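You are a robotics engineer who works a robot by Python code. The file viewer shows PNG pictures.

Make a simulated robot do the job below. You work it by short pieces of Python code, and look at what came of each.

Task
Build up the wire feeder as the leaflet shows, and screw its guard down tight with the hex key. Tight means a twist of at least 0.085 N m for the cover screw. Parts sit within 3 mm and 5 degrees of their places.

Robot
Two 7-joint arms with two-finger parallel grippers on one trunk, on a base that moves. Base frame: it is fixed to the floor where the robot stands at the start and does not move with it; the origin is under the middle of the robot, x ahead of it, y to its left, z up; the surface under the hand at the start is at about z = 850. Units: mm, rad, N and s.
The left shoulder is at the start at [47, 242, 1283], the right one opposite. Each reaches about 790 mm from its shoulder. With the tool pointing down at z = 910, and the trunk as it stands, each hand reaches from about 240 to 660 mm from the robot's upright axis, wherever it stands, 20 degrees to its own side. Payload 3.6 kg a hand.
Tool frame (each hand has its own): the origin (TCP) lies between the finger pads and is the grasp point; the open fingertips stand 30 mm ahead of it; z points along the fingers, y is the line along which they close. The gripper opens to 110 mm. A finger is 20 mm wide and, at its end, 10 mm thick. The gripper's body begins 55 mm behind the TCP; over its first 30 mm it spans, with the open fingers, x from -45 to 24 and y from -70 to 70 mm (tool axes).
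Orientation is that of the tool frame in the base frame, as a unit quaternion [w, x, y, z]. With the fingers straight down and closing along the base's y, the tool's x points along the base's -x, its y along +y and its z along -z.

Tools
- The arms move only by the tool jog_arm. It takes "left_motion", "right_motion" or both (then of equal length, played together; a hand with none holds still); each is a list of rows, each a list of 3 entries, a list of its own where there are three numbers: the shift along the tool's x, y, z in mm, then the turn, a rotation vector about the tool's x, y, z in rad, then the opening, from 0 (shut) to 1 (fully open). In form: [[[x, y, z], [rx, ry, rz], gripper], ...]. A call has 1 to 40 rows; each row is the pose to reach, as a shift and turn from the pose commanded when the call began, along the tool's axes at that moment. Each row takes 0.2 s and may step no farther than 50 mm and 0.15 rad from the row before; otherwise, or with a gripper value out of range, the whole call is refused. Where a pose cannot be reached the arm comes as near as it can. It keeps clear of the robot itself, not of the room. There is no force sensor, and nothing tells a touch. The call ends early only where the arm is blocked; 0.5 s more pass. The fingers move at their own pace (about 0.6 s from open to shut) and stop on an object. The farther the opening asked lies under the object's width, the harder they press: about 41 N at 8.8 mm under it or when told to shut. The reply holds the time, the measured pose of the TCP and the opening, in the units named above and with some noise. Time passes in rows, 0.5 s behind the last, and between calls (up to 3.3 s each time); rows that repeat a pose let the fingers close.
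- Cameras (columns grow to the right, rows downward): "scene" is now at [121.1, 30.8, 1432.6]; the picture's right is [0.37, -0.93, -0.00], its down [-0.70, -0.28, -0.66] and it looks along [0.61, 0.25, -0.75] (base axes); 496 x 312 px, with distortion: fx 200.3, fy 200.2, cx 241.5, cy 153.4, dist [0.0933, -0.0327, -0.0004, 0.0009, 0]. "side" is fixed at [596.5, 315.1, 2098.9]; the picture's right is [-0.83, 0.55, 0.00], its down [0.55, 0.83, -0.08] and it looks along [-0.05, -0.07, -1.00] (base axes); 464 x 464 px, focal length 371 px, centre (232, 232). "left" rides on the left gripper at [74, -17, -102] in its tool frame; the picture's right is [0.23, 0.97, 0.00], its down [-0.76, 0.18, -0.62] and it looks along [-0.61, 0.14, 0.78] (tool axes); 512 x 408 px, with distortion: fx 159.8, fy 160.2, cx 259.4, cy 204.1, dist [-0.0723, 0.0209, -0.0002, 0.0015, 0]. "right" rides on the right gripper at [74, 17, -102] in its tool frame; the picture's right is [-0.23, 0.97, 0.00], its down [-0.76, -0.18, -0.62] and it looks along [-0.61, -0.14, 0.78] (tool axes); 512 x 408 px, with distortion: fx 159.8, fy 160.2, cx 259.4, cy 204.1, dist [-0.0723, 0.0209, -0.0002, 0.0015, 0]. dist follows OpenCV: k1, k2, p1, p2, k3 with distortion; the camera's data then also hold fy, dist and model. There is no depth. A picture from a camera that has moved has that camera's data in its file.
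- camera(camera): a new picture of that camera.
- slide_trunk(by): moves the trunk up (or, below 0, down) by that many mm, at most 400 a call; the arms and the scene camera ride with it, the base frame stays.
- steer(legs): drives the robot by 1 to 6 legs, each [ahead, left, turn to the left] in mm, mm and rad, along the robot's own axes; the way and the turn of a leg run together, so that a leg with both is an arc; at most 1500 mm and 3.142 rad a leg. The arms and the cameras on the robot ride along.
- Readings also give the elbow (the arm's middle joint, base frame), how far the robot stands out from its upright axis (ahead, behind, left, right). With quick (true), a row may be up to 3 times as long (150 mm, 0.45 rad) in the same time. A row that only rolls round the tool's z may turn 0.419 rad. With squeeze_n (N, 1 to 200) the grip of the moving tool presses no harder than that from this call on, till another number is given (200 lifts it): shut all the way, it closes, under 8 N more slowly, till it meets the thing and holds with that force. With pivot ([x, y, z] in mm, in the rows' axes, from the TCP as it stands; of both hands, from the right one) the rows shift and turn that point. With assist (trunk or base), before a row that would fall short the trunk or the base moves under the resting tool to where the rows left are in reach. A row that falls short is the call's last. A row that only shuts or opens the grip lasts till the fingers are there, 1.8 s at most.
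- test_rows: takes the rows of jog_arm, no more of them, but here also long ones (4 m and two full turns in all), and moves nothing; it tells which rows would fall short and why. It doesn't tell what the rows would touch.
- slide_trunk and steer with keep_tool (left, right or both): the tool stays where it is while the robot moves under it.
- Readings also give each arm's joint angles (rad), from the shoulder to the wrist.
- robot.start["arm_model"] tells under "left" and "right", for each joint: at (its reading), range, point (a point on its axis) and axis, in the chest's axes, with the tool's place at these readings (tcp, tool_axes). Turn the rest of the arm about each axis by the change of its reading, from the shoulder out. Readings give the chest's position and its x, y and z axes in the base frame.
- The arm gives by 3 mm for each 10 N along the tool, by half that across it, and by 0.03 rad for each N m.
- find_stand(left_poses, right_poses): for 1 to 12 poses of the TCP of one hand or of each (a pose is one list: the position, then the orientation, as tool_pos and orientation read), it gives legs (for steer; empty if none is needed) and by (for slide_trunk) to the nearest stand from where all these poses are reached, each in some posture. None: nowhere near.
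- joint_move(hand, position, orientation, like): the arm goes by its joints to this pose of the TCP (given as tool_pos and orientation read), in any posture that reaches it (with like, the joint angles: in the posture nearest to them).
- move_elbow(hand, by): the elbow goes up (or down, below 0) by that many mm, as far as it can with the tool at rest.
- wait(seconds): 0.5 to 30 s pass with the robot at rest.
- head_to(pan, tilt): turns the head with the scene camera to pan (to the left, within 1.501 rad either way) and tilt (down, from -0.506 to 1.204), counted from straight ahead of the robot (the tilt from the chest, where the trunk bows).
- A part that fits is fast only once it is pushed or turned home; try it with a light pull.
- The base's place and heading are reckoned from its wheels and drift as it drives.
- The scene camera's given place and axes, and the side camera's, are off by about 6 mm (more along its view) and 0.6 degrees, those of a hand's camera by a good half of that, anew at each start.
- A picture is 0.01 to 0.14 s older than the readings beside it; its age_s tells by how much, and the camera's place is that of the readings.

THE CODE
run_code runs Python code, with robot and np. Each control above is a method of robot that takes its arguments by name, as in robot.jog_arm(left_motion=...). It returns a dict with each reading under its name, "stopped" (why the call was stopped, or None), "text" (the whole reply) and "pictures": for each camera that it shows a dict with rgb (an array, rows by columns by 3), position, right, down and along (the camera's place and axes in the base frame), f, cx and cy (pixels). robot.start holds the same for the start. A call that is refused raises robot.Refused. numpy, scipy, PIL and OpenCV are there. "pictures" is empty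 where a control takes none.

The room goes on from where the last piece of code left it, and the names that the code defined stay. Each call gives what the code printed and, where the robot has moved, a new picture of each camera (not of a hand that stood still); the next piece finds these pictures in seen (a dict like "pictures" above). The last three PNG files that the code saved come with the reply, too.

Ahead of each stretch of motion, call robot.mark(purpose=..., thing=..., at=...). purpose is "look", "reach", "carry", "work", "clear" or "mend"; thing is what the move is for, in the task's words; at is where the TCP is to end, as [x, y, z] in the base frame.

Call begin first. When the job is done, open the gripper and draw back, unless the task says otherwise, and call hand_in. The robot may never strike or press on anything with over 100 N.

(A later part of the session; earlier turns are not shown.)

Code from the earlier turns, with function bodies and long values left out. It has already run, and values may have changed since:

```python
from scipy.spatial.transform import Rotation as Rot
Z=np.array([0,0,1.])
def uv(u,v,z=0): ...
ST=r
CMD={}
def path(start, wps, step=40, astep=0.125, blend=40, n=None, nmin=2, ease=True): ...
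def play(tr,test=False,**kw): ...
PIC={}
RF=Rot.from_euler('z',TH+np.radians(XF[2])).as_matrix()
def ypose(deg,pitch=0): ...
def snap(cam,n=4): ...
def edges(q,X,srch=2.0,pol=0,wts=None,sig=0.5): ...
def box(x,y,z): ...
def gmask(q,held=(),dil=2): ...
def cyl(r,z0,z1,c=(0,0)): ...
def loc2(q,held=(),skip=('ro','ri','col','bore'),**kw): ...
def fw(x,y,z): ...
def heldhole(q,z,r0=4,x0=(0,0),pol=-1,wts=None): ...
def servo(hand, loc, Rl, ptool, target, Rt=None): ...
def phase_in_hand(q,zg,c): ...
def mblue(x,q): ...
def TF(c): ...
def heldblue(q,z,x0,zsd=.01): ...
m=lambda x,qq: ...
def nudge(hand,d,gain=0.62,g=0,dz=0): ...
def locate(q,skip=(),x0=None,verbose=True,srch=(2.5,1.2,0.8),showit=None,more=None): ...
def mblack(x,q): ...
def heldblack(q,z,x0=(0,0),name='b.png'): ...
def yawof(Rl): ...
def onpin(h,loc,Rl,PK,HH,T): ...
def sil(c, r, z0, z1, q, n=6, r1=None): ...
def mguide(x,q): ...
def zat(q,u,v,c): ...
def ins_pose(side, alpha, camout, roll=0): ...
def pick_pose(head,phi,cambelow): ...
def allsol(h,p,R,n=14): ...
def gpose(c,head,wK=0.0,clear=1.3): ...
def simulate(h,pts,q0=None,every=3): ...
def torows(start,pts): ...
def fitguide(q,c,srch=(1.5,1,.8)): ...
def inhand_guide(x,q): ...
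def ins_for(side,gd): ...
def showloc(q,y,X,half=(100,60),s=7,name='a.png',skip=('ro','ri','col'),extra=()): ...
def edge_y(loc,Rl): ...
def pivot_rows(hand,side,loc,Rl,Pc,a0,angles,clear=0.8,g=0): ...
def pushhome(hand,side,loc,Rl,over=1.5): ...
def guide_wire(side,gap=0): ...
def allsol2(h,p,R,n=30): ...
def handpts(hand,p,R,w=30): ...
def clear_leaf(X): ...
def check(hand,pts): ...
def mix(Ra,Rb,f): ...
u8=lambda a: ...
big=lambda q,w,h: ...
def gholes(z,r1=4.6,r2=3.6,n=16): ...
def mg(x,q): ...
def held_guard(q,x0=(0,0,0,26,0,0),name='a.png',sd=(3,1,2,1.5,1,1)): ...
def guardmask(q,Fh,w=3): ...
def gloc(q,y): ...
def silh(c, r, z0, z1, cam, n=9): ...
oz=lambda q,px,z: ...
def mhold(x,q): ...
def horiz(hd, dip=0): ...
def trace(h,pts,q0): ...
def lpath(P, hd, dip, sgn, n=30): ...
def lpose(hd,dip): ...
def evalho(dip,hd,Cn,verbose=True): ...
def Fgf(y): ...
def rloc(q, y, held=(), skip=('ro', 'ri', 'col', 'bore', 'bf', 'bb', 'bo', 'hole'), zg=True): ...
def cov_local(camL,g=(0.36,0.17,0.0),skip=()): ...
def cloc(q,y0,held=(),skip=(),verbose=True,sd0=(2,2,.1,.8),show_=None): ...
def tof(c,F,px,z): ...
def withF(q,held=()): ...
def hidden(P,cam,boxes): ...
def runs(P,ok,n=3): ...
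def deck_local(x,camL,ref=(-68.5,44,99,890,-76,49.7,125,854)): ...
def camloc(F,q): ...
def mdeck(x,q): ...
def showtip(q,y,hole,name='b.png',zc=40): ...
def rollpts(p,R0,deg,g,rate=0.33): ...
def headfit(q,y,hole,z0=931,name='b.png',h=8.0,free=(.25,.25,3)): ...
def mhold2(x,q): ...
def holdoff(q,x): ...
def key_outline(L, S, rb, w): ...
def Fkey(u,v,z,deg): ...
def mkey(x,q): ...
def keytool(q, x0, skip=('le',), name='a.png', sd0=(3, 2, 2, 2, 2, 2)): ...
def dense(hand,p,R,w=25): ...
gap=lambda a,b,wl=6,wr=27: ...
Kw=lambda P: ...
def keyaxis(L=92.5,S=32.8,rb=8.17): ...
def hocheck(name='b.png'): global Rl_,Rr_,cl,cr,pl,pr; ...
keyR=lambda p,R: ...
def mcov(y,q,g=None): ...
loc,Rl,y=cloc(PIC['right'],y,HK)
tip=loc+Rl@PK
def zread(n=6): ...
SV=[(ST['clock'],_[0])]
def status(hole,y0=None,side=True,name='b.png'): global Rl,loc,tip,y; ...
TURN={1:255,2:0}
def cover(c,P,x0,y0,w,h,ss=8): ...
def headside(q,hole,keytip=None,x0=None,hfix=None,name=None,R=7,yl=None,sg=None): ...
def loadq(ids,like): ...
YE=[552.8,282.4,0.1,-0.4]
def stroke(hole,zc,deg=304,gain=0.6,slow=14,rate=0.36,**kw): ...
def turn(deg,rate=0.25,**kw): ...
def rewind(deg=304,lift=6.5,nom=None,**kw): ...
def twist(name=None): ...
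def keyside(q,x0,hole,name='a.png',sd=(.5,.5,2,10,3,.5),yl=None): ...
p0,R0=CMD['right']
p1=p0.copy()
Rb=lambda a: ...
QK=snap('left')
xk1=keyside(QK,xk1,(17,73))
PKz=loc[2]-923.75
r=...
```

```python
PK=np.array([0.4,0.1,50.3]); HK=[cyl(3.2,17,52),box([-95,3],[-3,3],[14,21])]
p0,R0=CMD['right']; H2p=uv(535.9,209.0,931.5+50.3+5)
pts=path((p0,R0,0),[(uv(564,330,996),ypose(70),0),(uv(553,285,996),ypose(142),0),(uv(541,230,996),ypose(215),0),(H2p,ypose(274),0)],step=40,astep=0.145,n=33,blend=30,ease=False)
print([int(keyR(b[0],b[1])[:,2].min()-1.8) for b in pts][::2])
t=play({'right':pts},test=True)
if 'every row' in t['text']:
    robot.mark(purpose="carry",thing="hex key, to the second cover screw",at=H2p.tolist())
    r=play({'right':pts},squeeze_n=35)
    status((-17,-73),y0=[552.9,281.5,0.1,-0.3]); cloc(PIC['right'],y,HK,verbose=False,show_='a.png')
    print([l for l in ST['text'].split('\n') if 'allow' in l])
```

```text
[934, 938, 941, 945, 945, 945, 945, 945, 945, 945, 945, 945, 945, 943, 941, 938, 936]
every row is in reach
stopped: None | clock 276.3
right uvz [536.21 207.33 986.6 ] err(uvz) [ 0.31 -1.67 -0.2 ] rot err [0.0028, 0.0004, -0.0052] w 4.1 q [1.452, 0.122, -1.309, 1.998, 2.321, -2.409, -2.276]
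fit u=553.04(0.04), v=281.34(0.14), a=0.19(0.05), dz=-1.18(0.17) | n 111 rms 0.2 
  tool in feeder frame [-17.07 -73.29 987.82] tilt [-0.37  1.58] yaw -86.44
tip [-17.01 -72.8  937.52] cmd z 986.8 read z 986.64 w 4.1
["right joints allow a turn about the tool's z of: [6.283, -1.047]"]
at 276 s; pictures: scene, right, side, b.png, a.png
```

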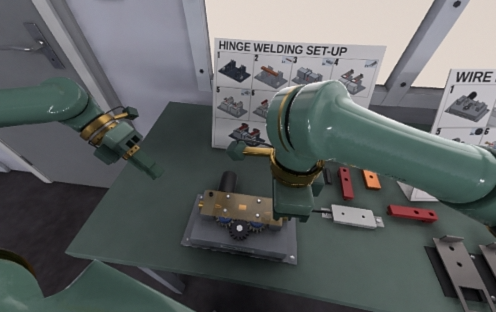

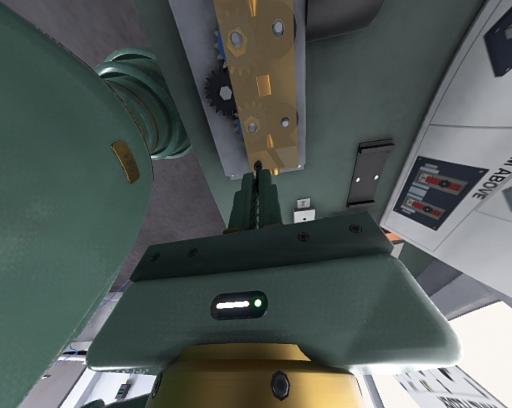

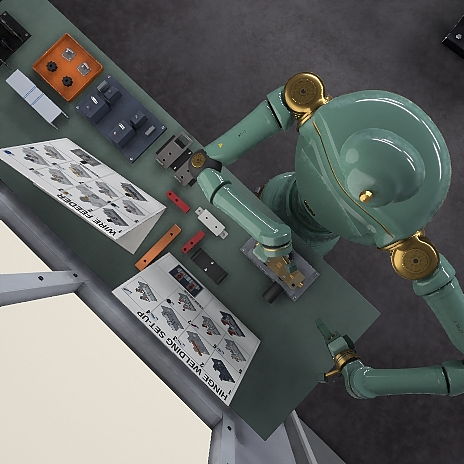

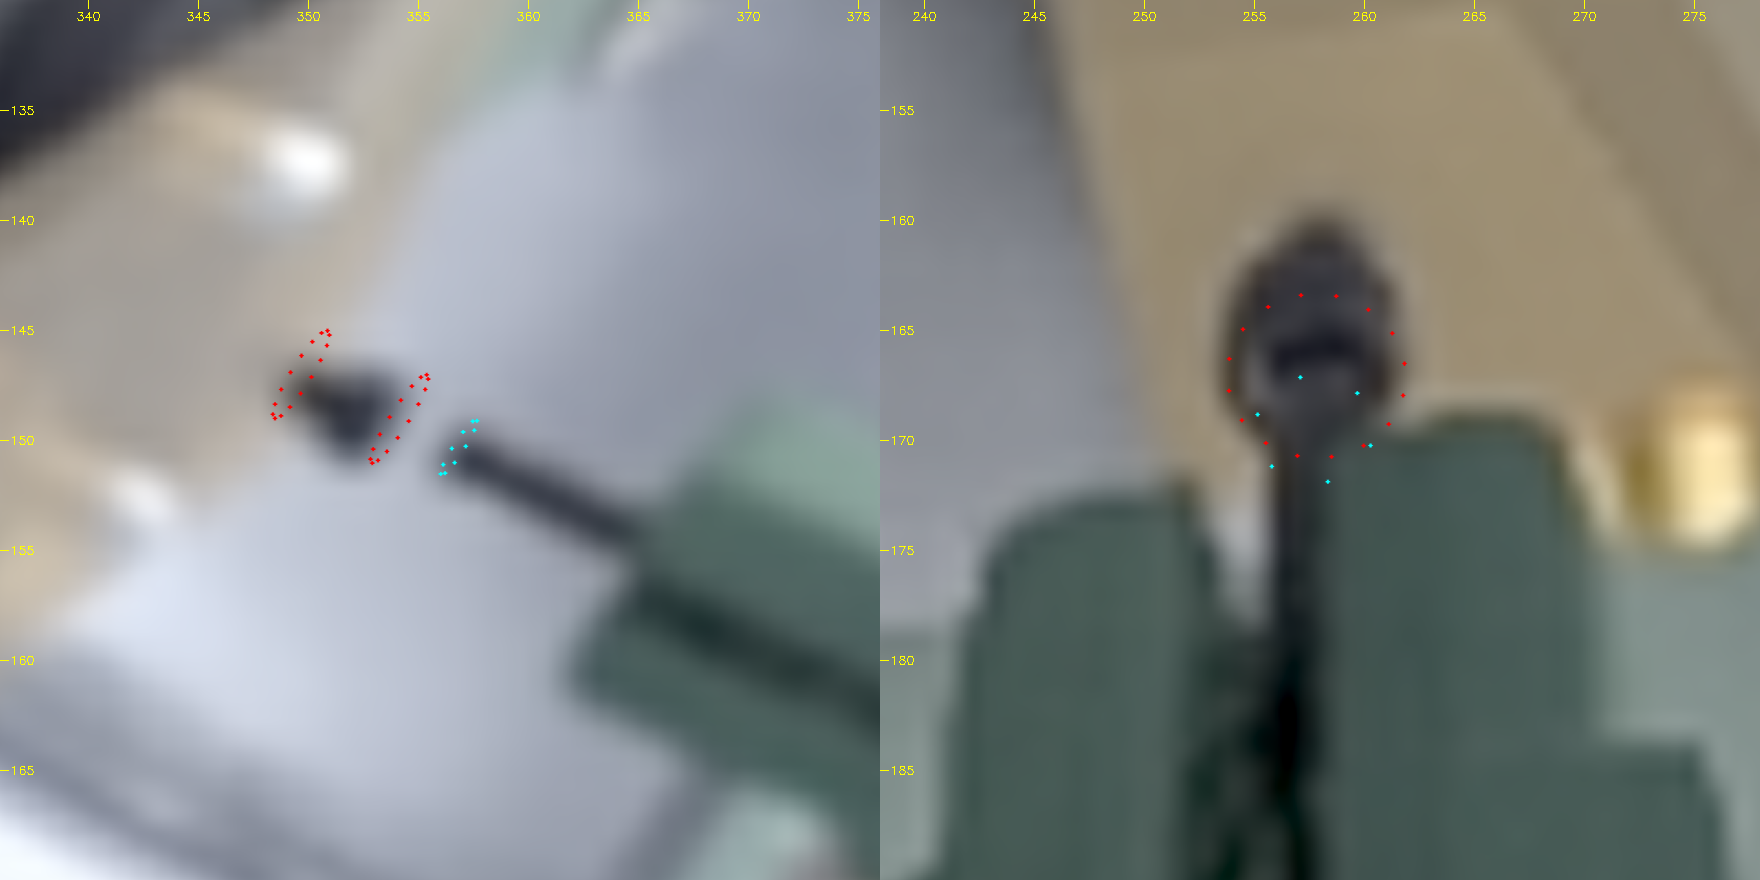

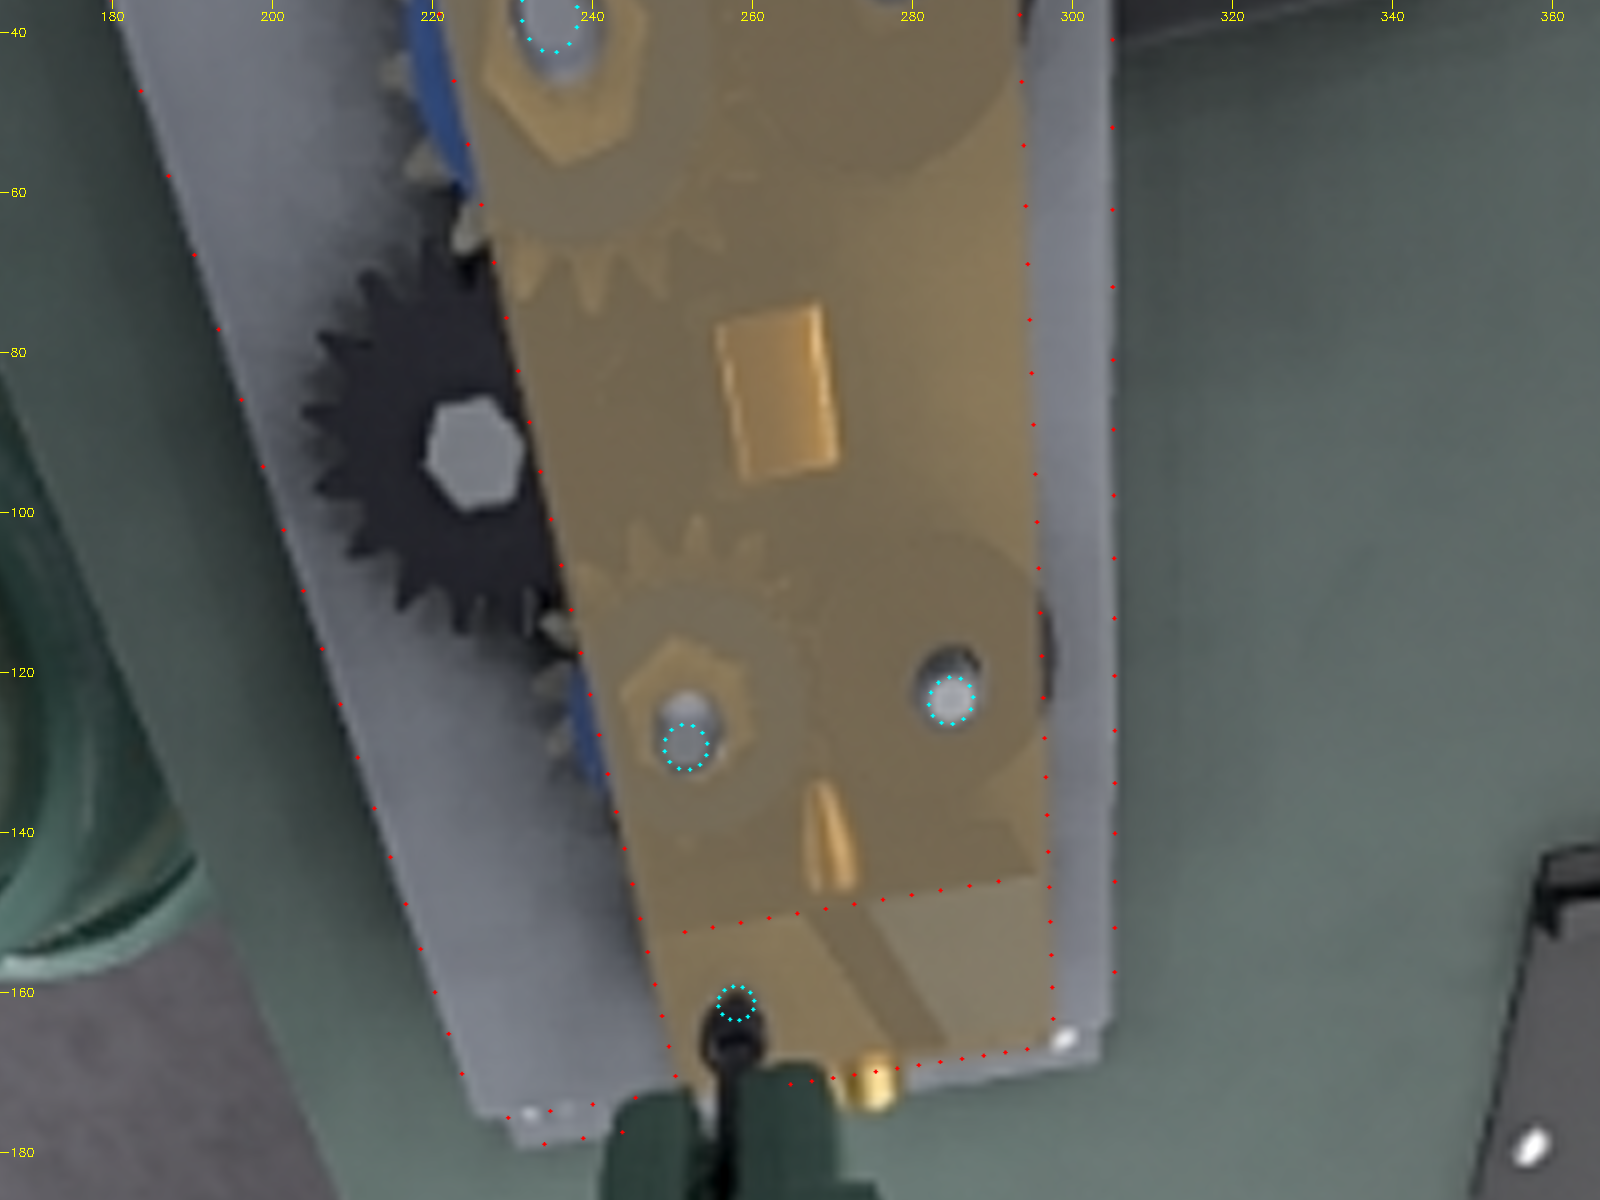

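```python
robot.mark(purpose="work",thing="second cover screw, with the hex key",at=(CMD['right'][0]-Z*9).tolist())
p0,R0=CMD['right']; p1=p0-Z*8.6+RF@np.array([0,-0.1,0])
pts=[(p0+(p1-p0)*f,R0,0) for f in(.35,.65,.85,1)]+rollpts(p1,R0,60,0,rate=0.16)
r=play({'right':pts}); TURN[2]=60
status((-17,-73),y0=[552.8,281.5,0.15,-0.5])
```

```text
stopped: None | clock 279.0
right uvz [535.2  207.86 979.8 ] err(uvz) [-0.7  -1.04  1.6 ] rot err [0.0016, -0.0037, 0.0072] w 4.1 q [1.606, 0.154, -1.466, 2.002, 2.206, -2.096, -1.414]
fit u=552.86(0.05), v=280.41(0.06), a=0.30(0.04), dz=-0.37(0.10) | n 157 rms 0.18 
  tool in feeder frame [-17.84 -72.88 980.82] tilt [2.37 0.89] yaw -145.95
tip [-17.33 -72.69 930.53] cmd z 978.2 read z 980.46 w 4.1
at 279 s; pictures: scene, right, side, b.png
```

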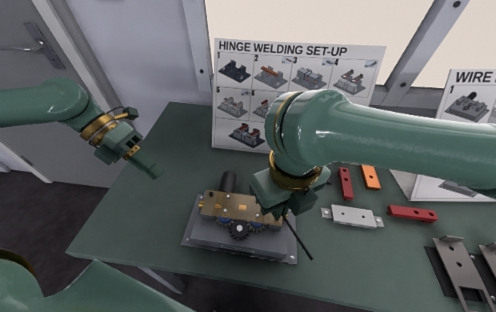

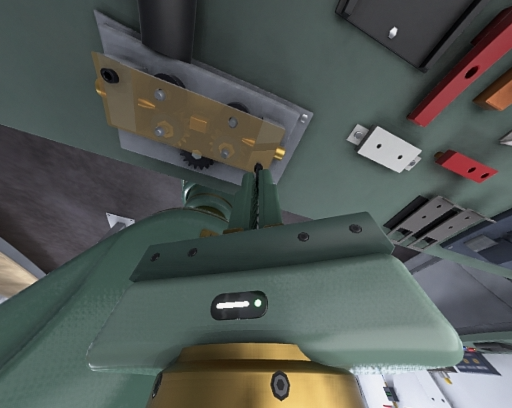

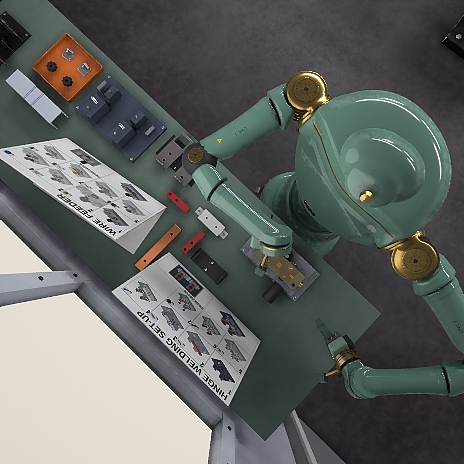

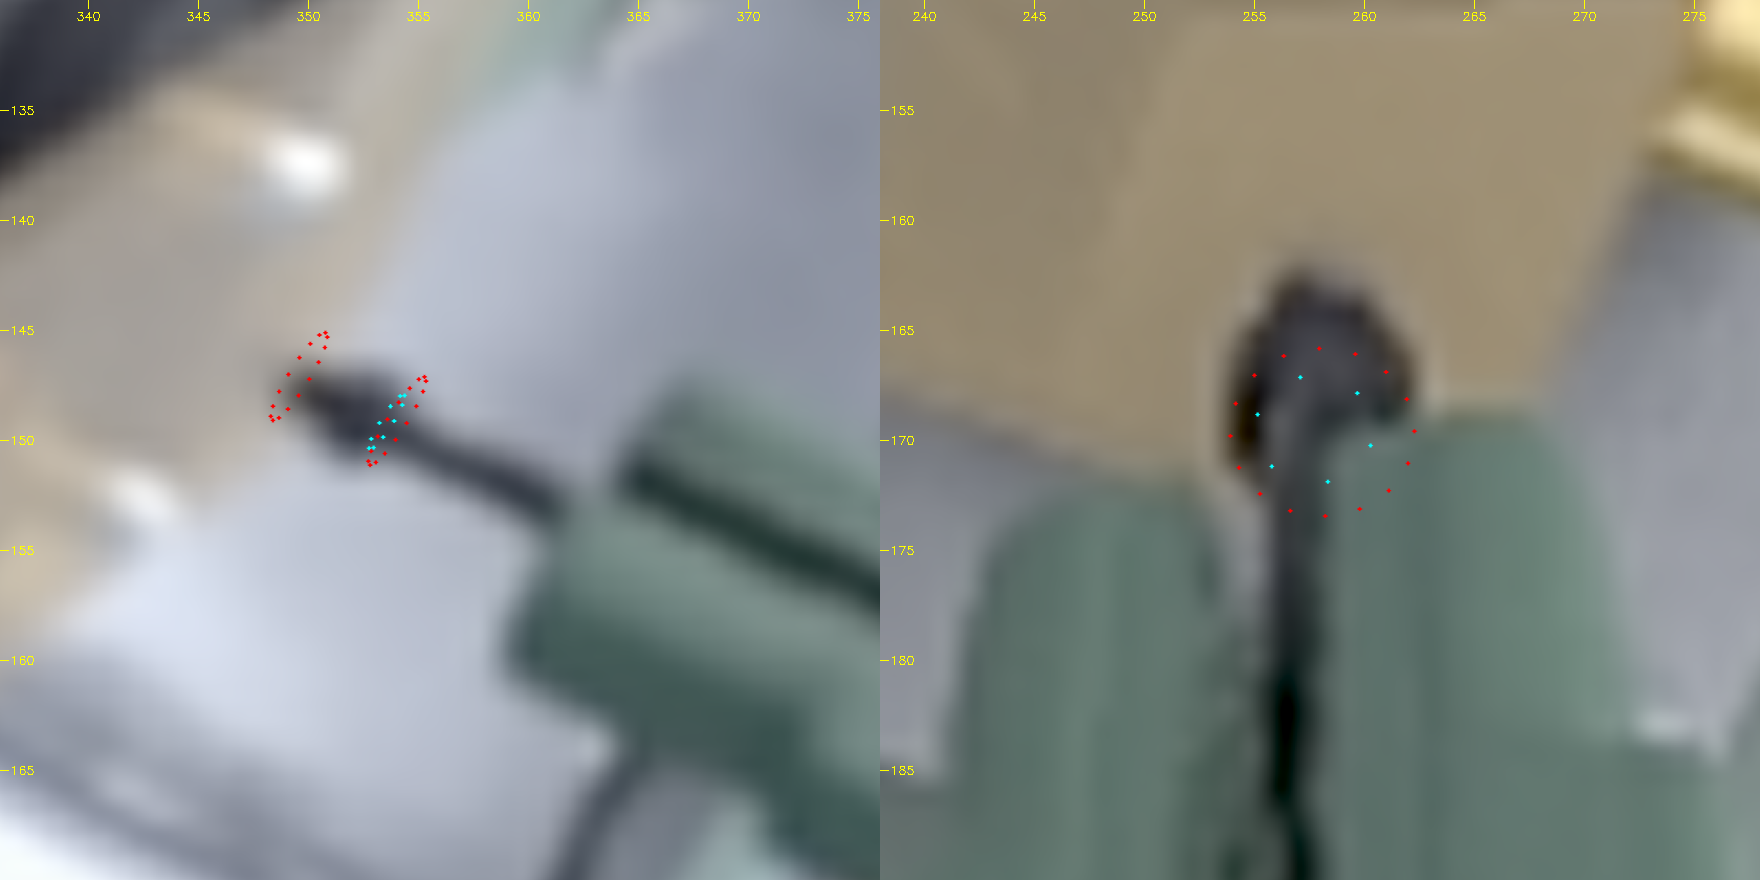

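```python
p0,R0=CMD['right']; p1=p0+RF@np.array([0.35,-0.3,0])
pts=rollpts(p1,R0,60,0,rate=0.145)
r=play({'right':pts}); TURN[2]+=60
status((-17,-73),y0=[552.8,281.5,0.15,-0.5])
```

```text
stopped: None | clock 281.1
right uvz [533.73 209.52 980.5 ] err(uvz) [-2.52  0.92  2.3 ] rot err [-0.0002, -0.002, 0.0032] w 4.1 q [1.789, 0.155, -1.62, 1.998, 2.183, -1.831, -0.499]
fit u=551.69(0.05), v=281.76(0.09), a=0.15(0.04), dz=-0.27(0.16) | n 159 rms 0.19 
  tool in feeder frame [-17.46 -72.48 980.27] tilt [ 1.12 -1.16] yaw 154.05
tip [-17.09 -72.8  929.97] cmd z 978.2 read z 980.0 w 4.1
at 281 s; pictures: scene, right, side, b.png
```

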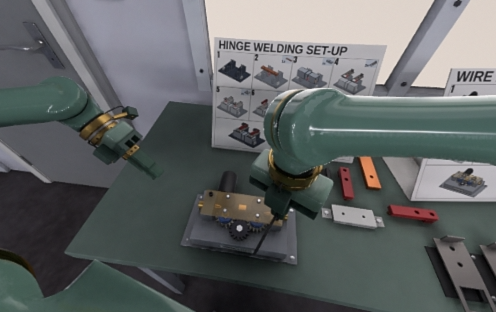

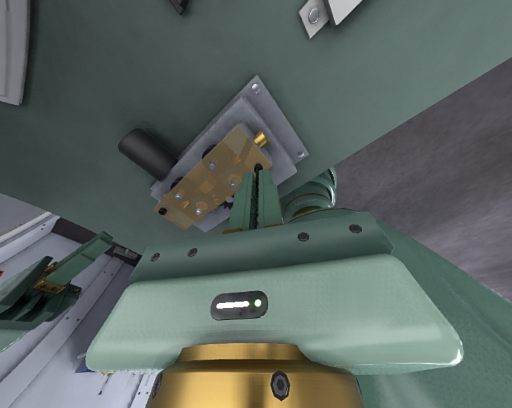

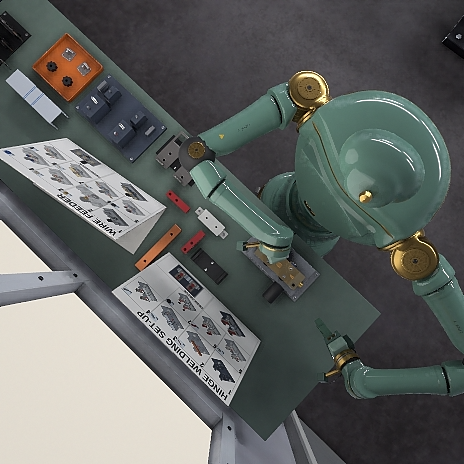

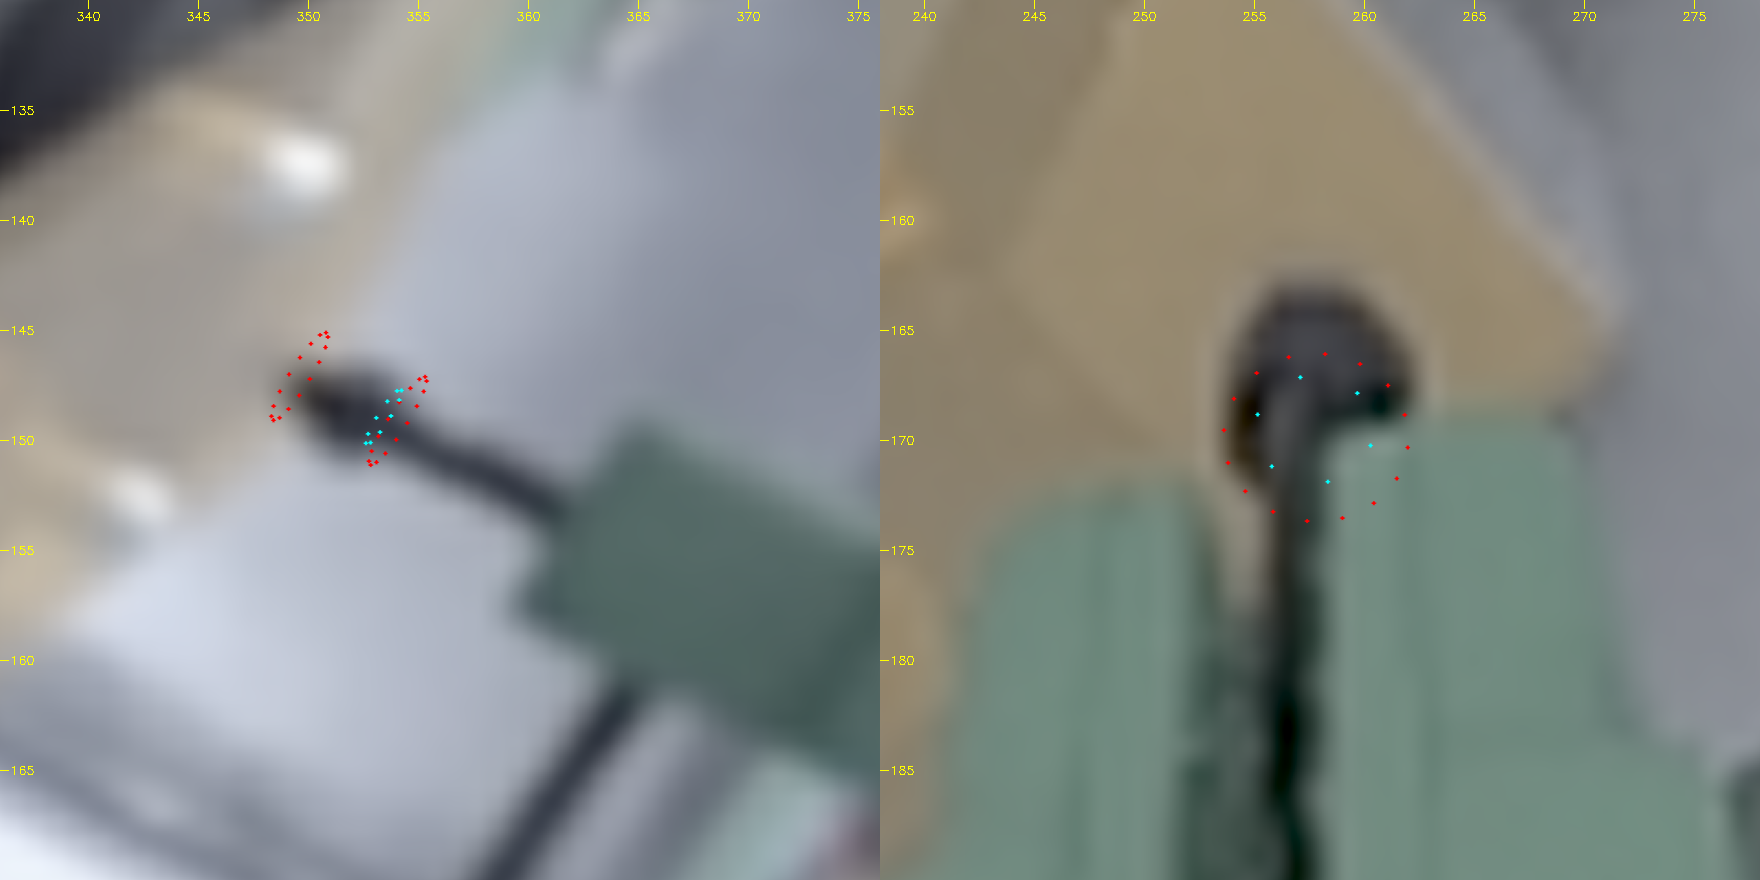

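```python
p0,R0=CMD['right']; p1=p0-Z*2.0
Rr=lambda a:R0@Rot.from_rotvec([0,0,np.radians(a)]).as_matrix()
pts=[(p0-Z*1.2,Rr(3),0),(p1,Rr(9),0),(p1,Rr(19),0)]+rollpts(p1,Rr(19),210-19,0,rate=0.33)
t=play({'right':pts},test=True)
if 'every row' in t['text']:
    r=play({'right':pts}); TURN[2]+=210
    status((-17,-73),y0=[553,282,0.1,-0.4]); print([l for l in ST['text'].split('\n') if 'allow' in l])
    cloc(PIC['right'],y,HK,verbose=False,show_='a.png')
```

```text
every row is in reach
stopped: None | clock 284.7
right uvz [536.71 208.65 980.  ] err(uvz) [0.46 0.05 3.8 ] rot err [-0.0071, -0.0015, -0.0008] w 4.1 q [2.426, -0.07, -2.166, 1.991, 2.396, -0.955, 2.609]
fit u=553.66(0.05), v=281.66(0.07), a=0.17(0.05), dz=-0.31(0.12) | n 107 rms 0.15 
  tool in feeder frame [-16.92 -72.79 980.15] tilt [-0.31 -6.42] yaw -56.2
tip [-17.08 -72.72 929.85] cmd z 976.2 read z 979.84 w 4.1
["right joints allow a turn about the tool's z of: [0.873, -6.283]"]
at 285 s; pictures: scene, right, side, b.png, a.png
```

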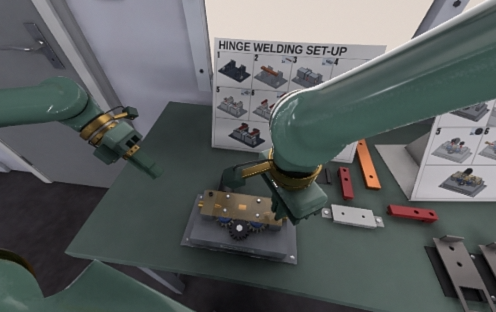

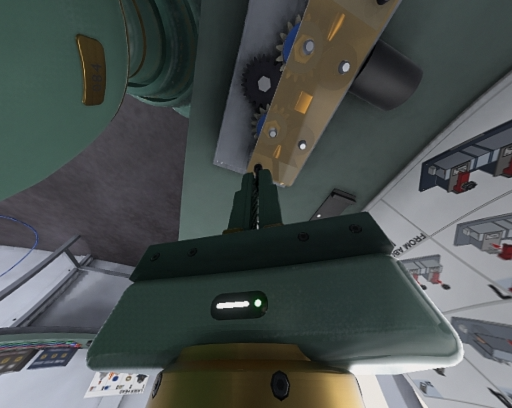

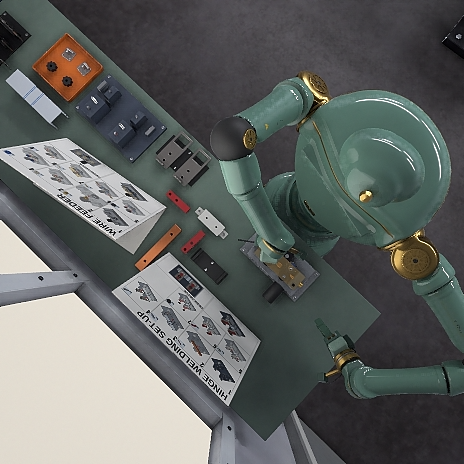

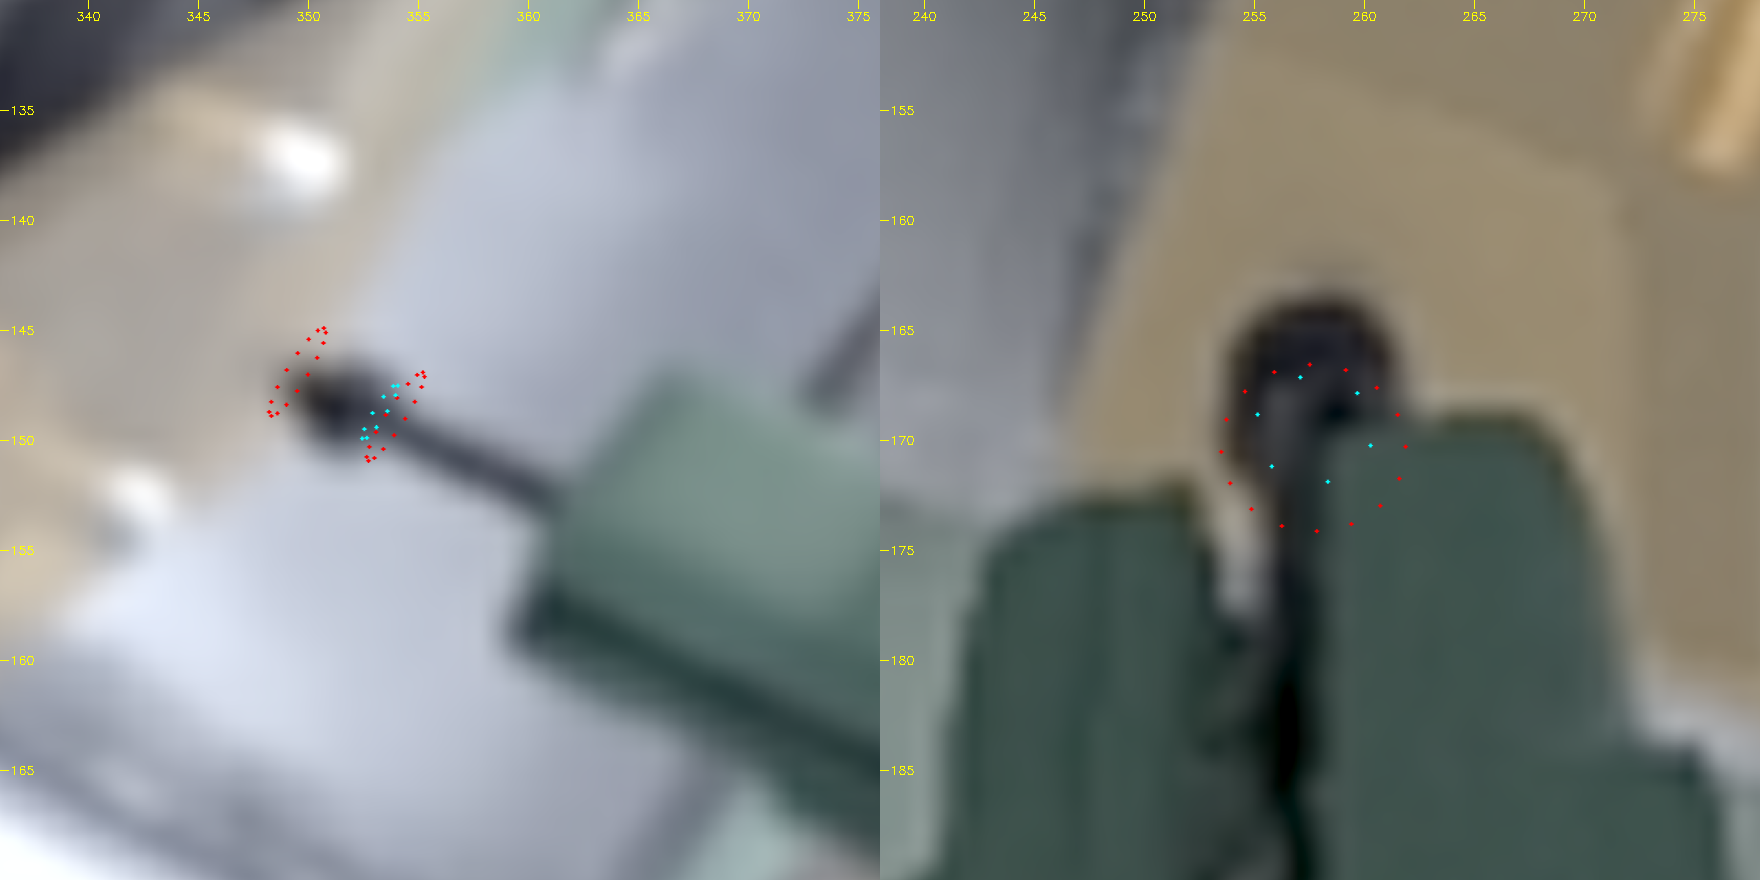

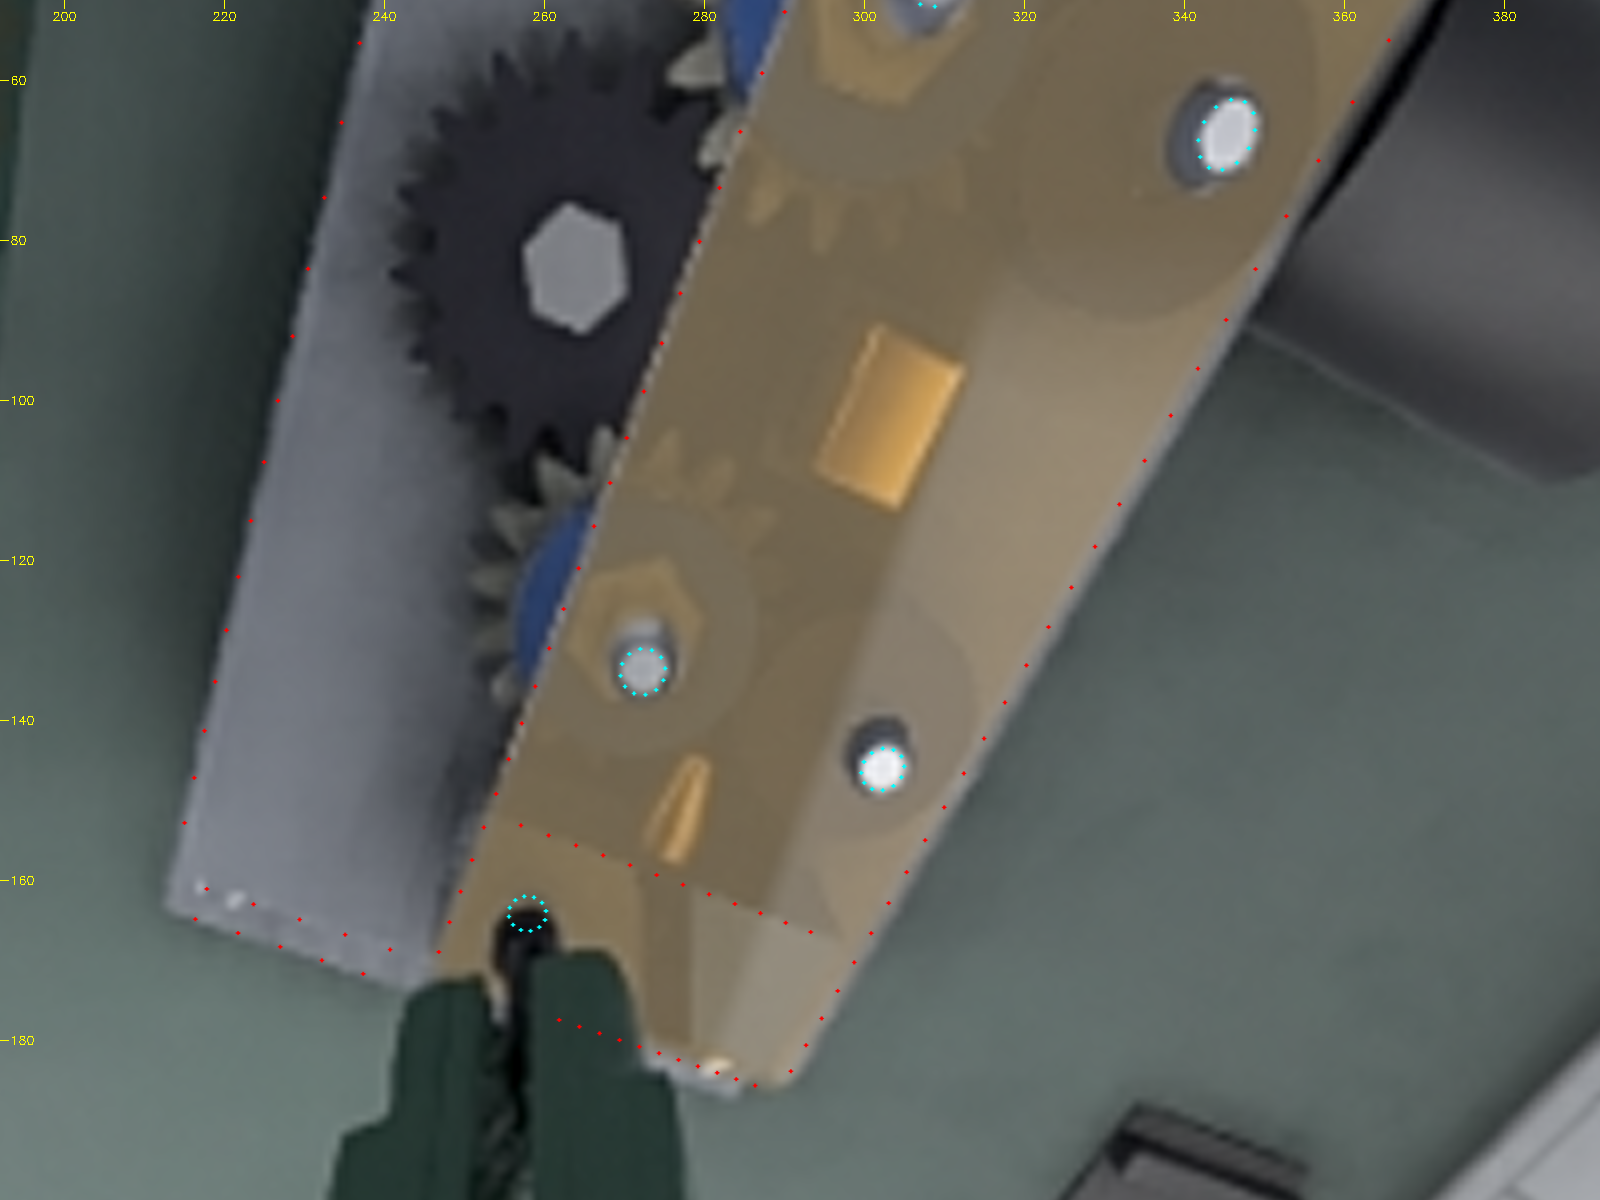

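```python
NOM2=uv(536.1,208.8,0); YS2=[553,281.3,0.17,-0.8]; YE2=[553.5,281.8,0.15,-0.4]
r=rewind(deg=331,lift=7.5,nom=NOM2); status((-17,-73),y0=YS2,name='a.png')
p0,R0=CMD['right']; e=np.array([-17,-73])-tip[:2]; print(e)
p1=p0+RF@np.r_[np.where(np.abs(e)>.15,e*.6,0),0]; p1[2]=976.0
Rr=lambda a:R0@Rot.from_rotvec([0,0,np.radians(a)]).as_matrix()
m1=p1.copy(); m1[2]=p0[2]-2.5; m2=p1.copy(); m2[2]=p0[2]-5
r=play({'right':[(m1,R0,0),(m2,R0,0),(p1,R0,0),(p1,Rr(4),0),(p1,Rr(10),0)]})
status((-17,-73),y0=YS2)
```

```text
stopped: None | clock 289.0
right uvz [536.54 209.71 983.8 ] err(uvz) [0.44 0.91 0.1 ] rot err [0.0019, 0.006, -0.0011] w 4.1 q [1.447, 0.119, -1.311, 1.993, 2.316, -2.409, -2.297]
fit u=553.36(0.04), v=281.72(0.13), a=0.22(0.05), dz=-0.80(0.16) | n 111 rms 0.18 
  tool in feeder frame [-16.62 -72.19 984.63] tilt [-6.08  2.42] yaw -85.28
tip [-16.86 -71.66 934.33] cmd z 983.7 read z 983.83 w 4.1
[-0.14 -1.34]
stopped: None | clock 290.4
right uvz [536.37 208.52 977.9 ] err(uvz) [0.27 0.52 1.9 ] rot err [0.0043, -0.0011, -0.0003] w 4.1 q [1.457, 0.131, -1.342, 2.004, 2.267, -2.349, -2.164]
fit u=554.30(0.04), v=281.30(0.12), a=0.15(0.05), dz=-0.13(0.15) | n 108 rms 0.15 
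  tool in feeder frame [-17.48 -73.29 977.76] tilt [0.92 3.03] yaw -95.06
tip [-17.3  -72.74 927.46] cmd z 976.0 read z 977.63 w 4.1
at 290 s; pictures: scene, right, side, a.png, b.png
```

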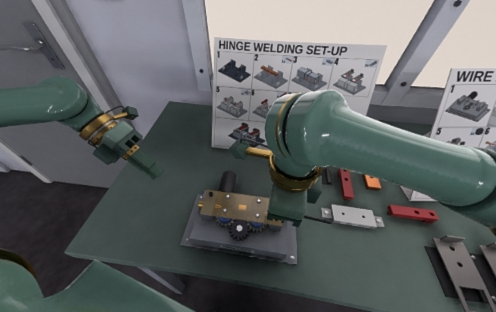

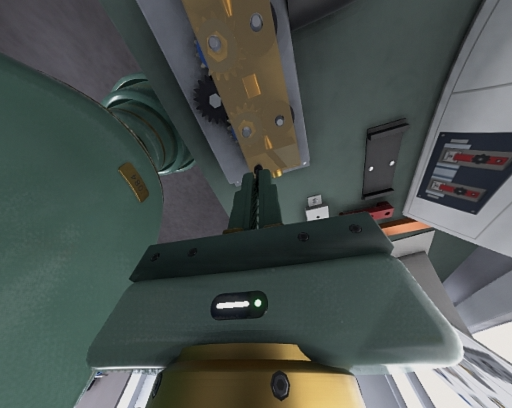

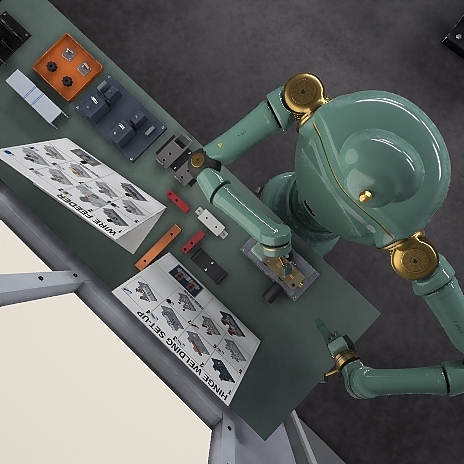

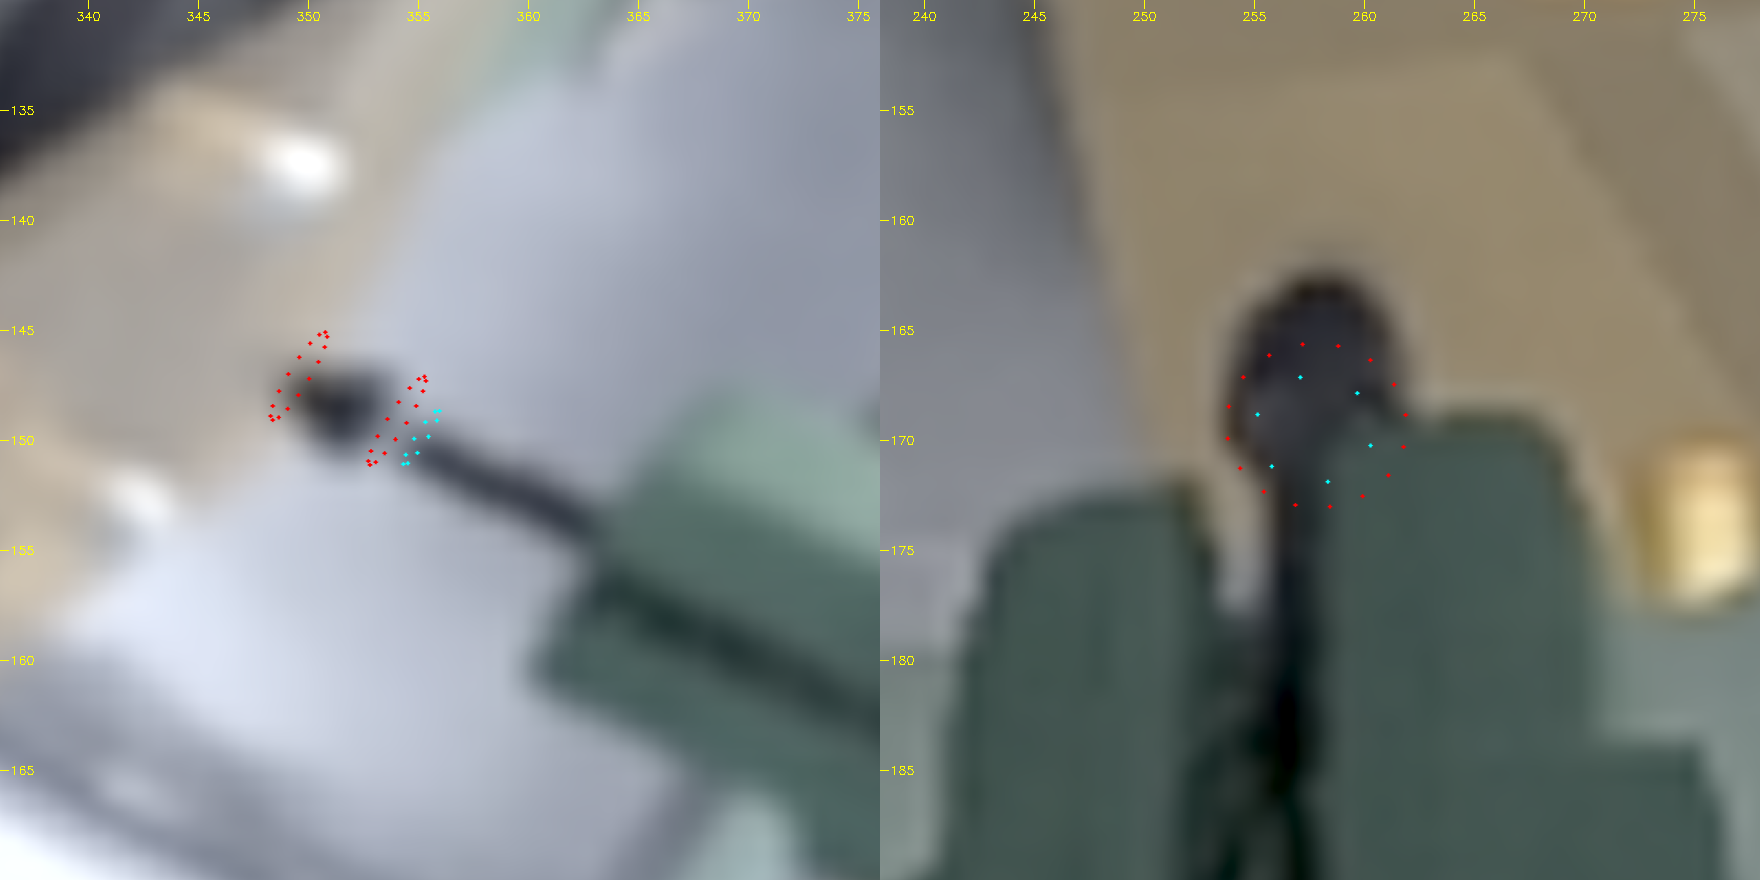

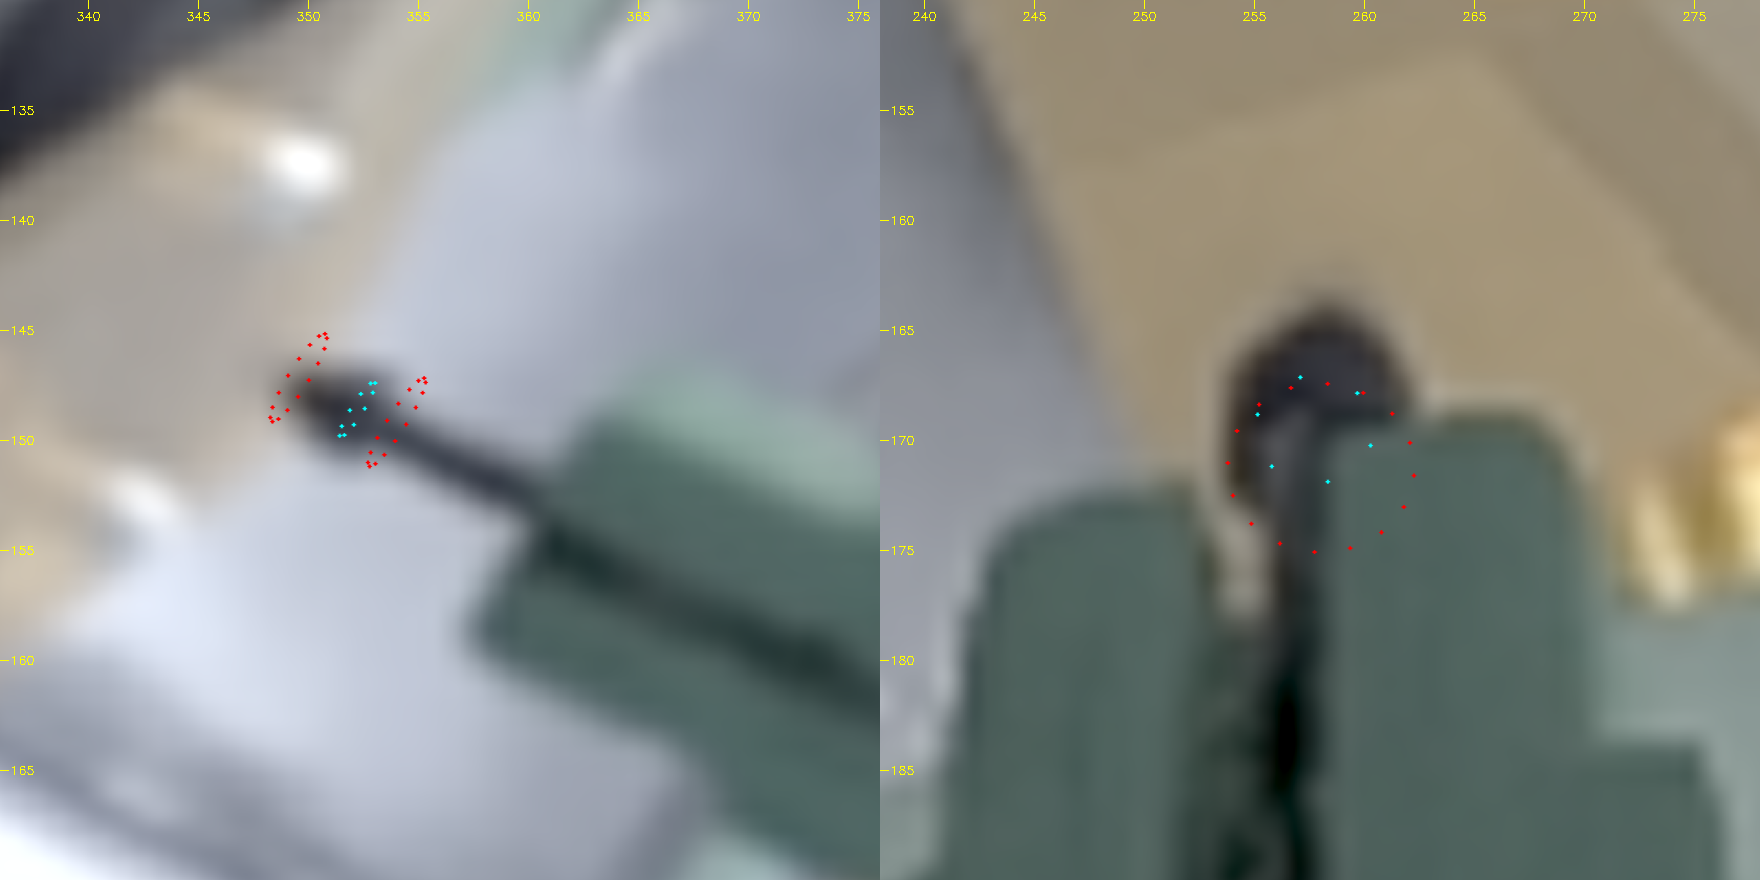

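```python
p0,R0=CMD['right']; p1=p0-Z*0.5+RF@np.array([0.15,0.1,0])
Rr=lambda a:R0@Rot.from_rotvec([0,0,np.radians(a)]).as_matrix()
r=play({'right':[(p1,Rr(7),0)]+rollpts(p1,Rr(7),321-7,0,rate=0.36)}); TURN[2]=330+331
status((-17,-73),y0=YE2,side=False); NOM2=CMD['right'][0].copy(); NOM2[:2]=(NOM2[:2]+uv(536.1,208.8,0)[:2])/2
r=rewind(deg=364,lift=7.0,nom=NOM2); status((-17,-73),y0=YE2,name='a.png'); print([l for l in ST['text'].split('\n') if 'allow' in l])
if np.linalg.norm(np.array([-17,-73])-tip[:2])<1.5:
    r=stroke((-17,-73),974.5,deg=364); TURN[2]+=360
    status((-17,-73),y0=YE2)
```

```text
stopped: None | clock 294.3
right uvz [535.36 208.13 976.1 ] err(uvz) [-0.89  0.03  0.6 ] rot err [0.0004, -0.0045, -0.0045] w 4.1 q [2.4, -0.065, -2.168, 1.998, 2.351, -0.948, 2.639]
fit u=553.47(0.05), v=281.61(0.07), a=0.09(0.05), dz=-0.41(0.12) | n 105 rms 0.16 
  tool in feeder frame [-17.29 -73.34 976.47] tilt [ 3.2  -0.78] yaw -56.3
tip [-17.27 -72.99 926.17] cmd z 975.5 read z 976.06 w 4.1
stopped: None | clock 299.0
right uvz [536.48 209.01 983.5 ] err(uvz) [0.31 0.56 1.  ] rot err [0.0007, 0.0019, 0.0022] w 4.1 q [1.374, 0.099, -1.253, 1.997, 2.382, -2.569, -2.768]
fit u=553.40(0.05), v=282.34(0.06), a=0.20(0.05), dz=-0.37(0.13) | n 112 rms 0.18 
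  tool in feeder frame [-17.1  -72.87 983.94] tilt [-1.53  0.73] yaw -52.09
tip [-17.35 -72.46 933.64] cmd z 982.5 read z 983.56 w 4.1
["right joints allow a turn about the tool's z of: [6.283, -0.349]"]
stopped: None | clock 303.9
right uvz [535.75 208.04 974.3 ] err(uvz) [-0.63 -0.08 -0.2 ] rot err [0.0052, 0.0022, -0.0027] w 4.1 q [2.403, -0.065, -2.173, 1.998, 2.356, -0.937, 2.628]
fit u=552.89(0.05), v=281.75(0.07), a=0.09(0.05), dz=-0.93(0.13) | n 104 rms 0.15 
  tool in feeder frame [-17.05 -73.47 975.51] tilt [-0.11  3.95] yaw -56.28
tip [-17.2  -72.89 925.21] cmd z 974.5 read z 974.58 w 4.1
at 304 s; pictures: scene, right, side, a.png, b.png
```

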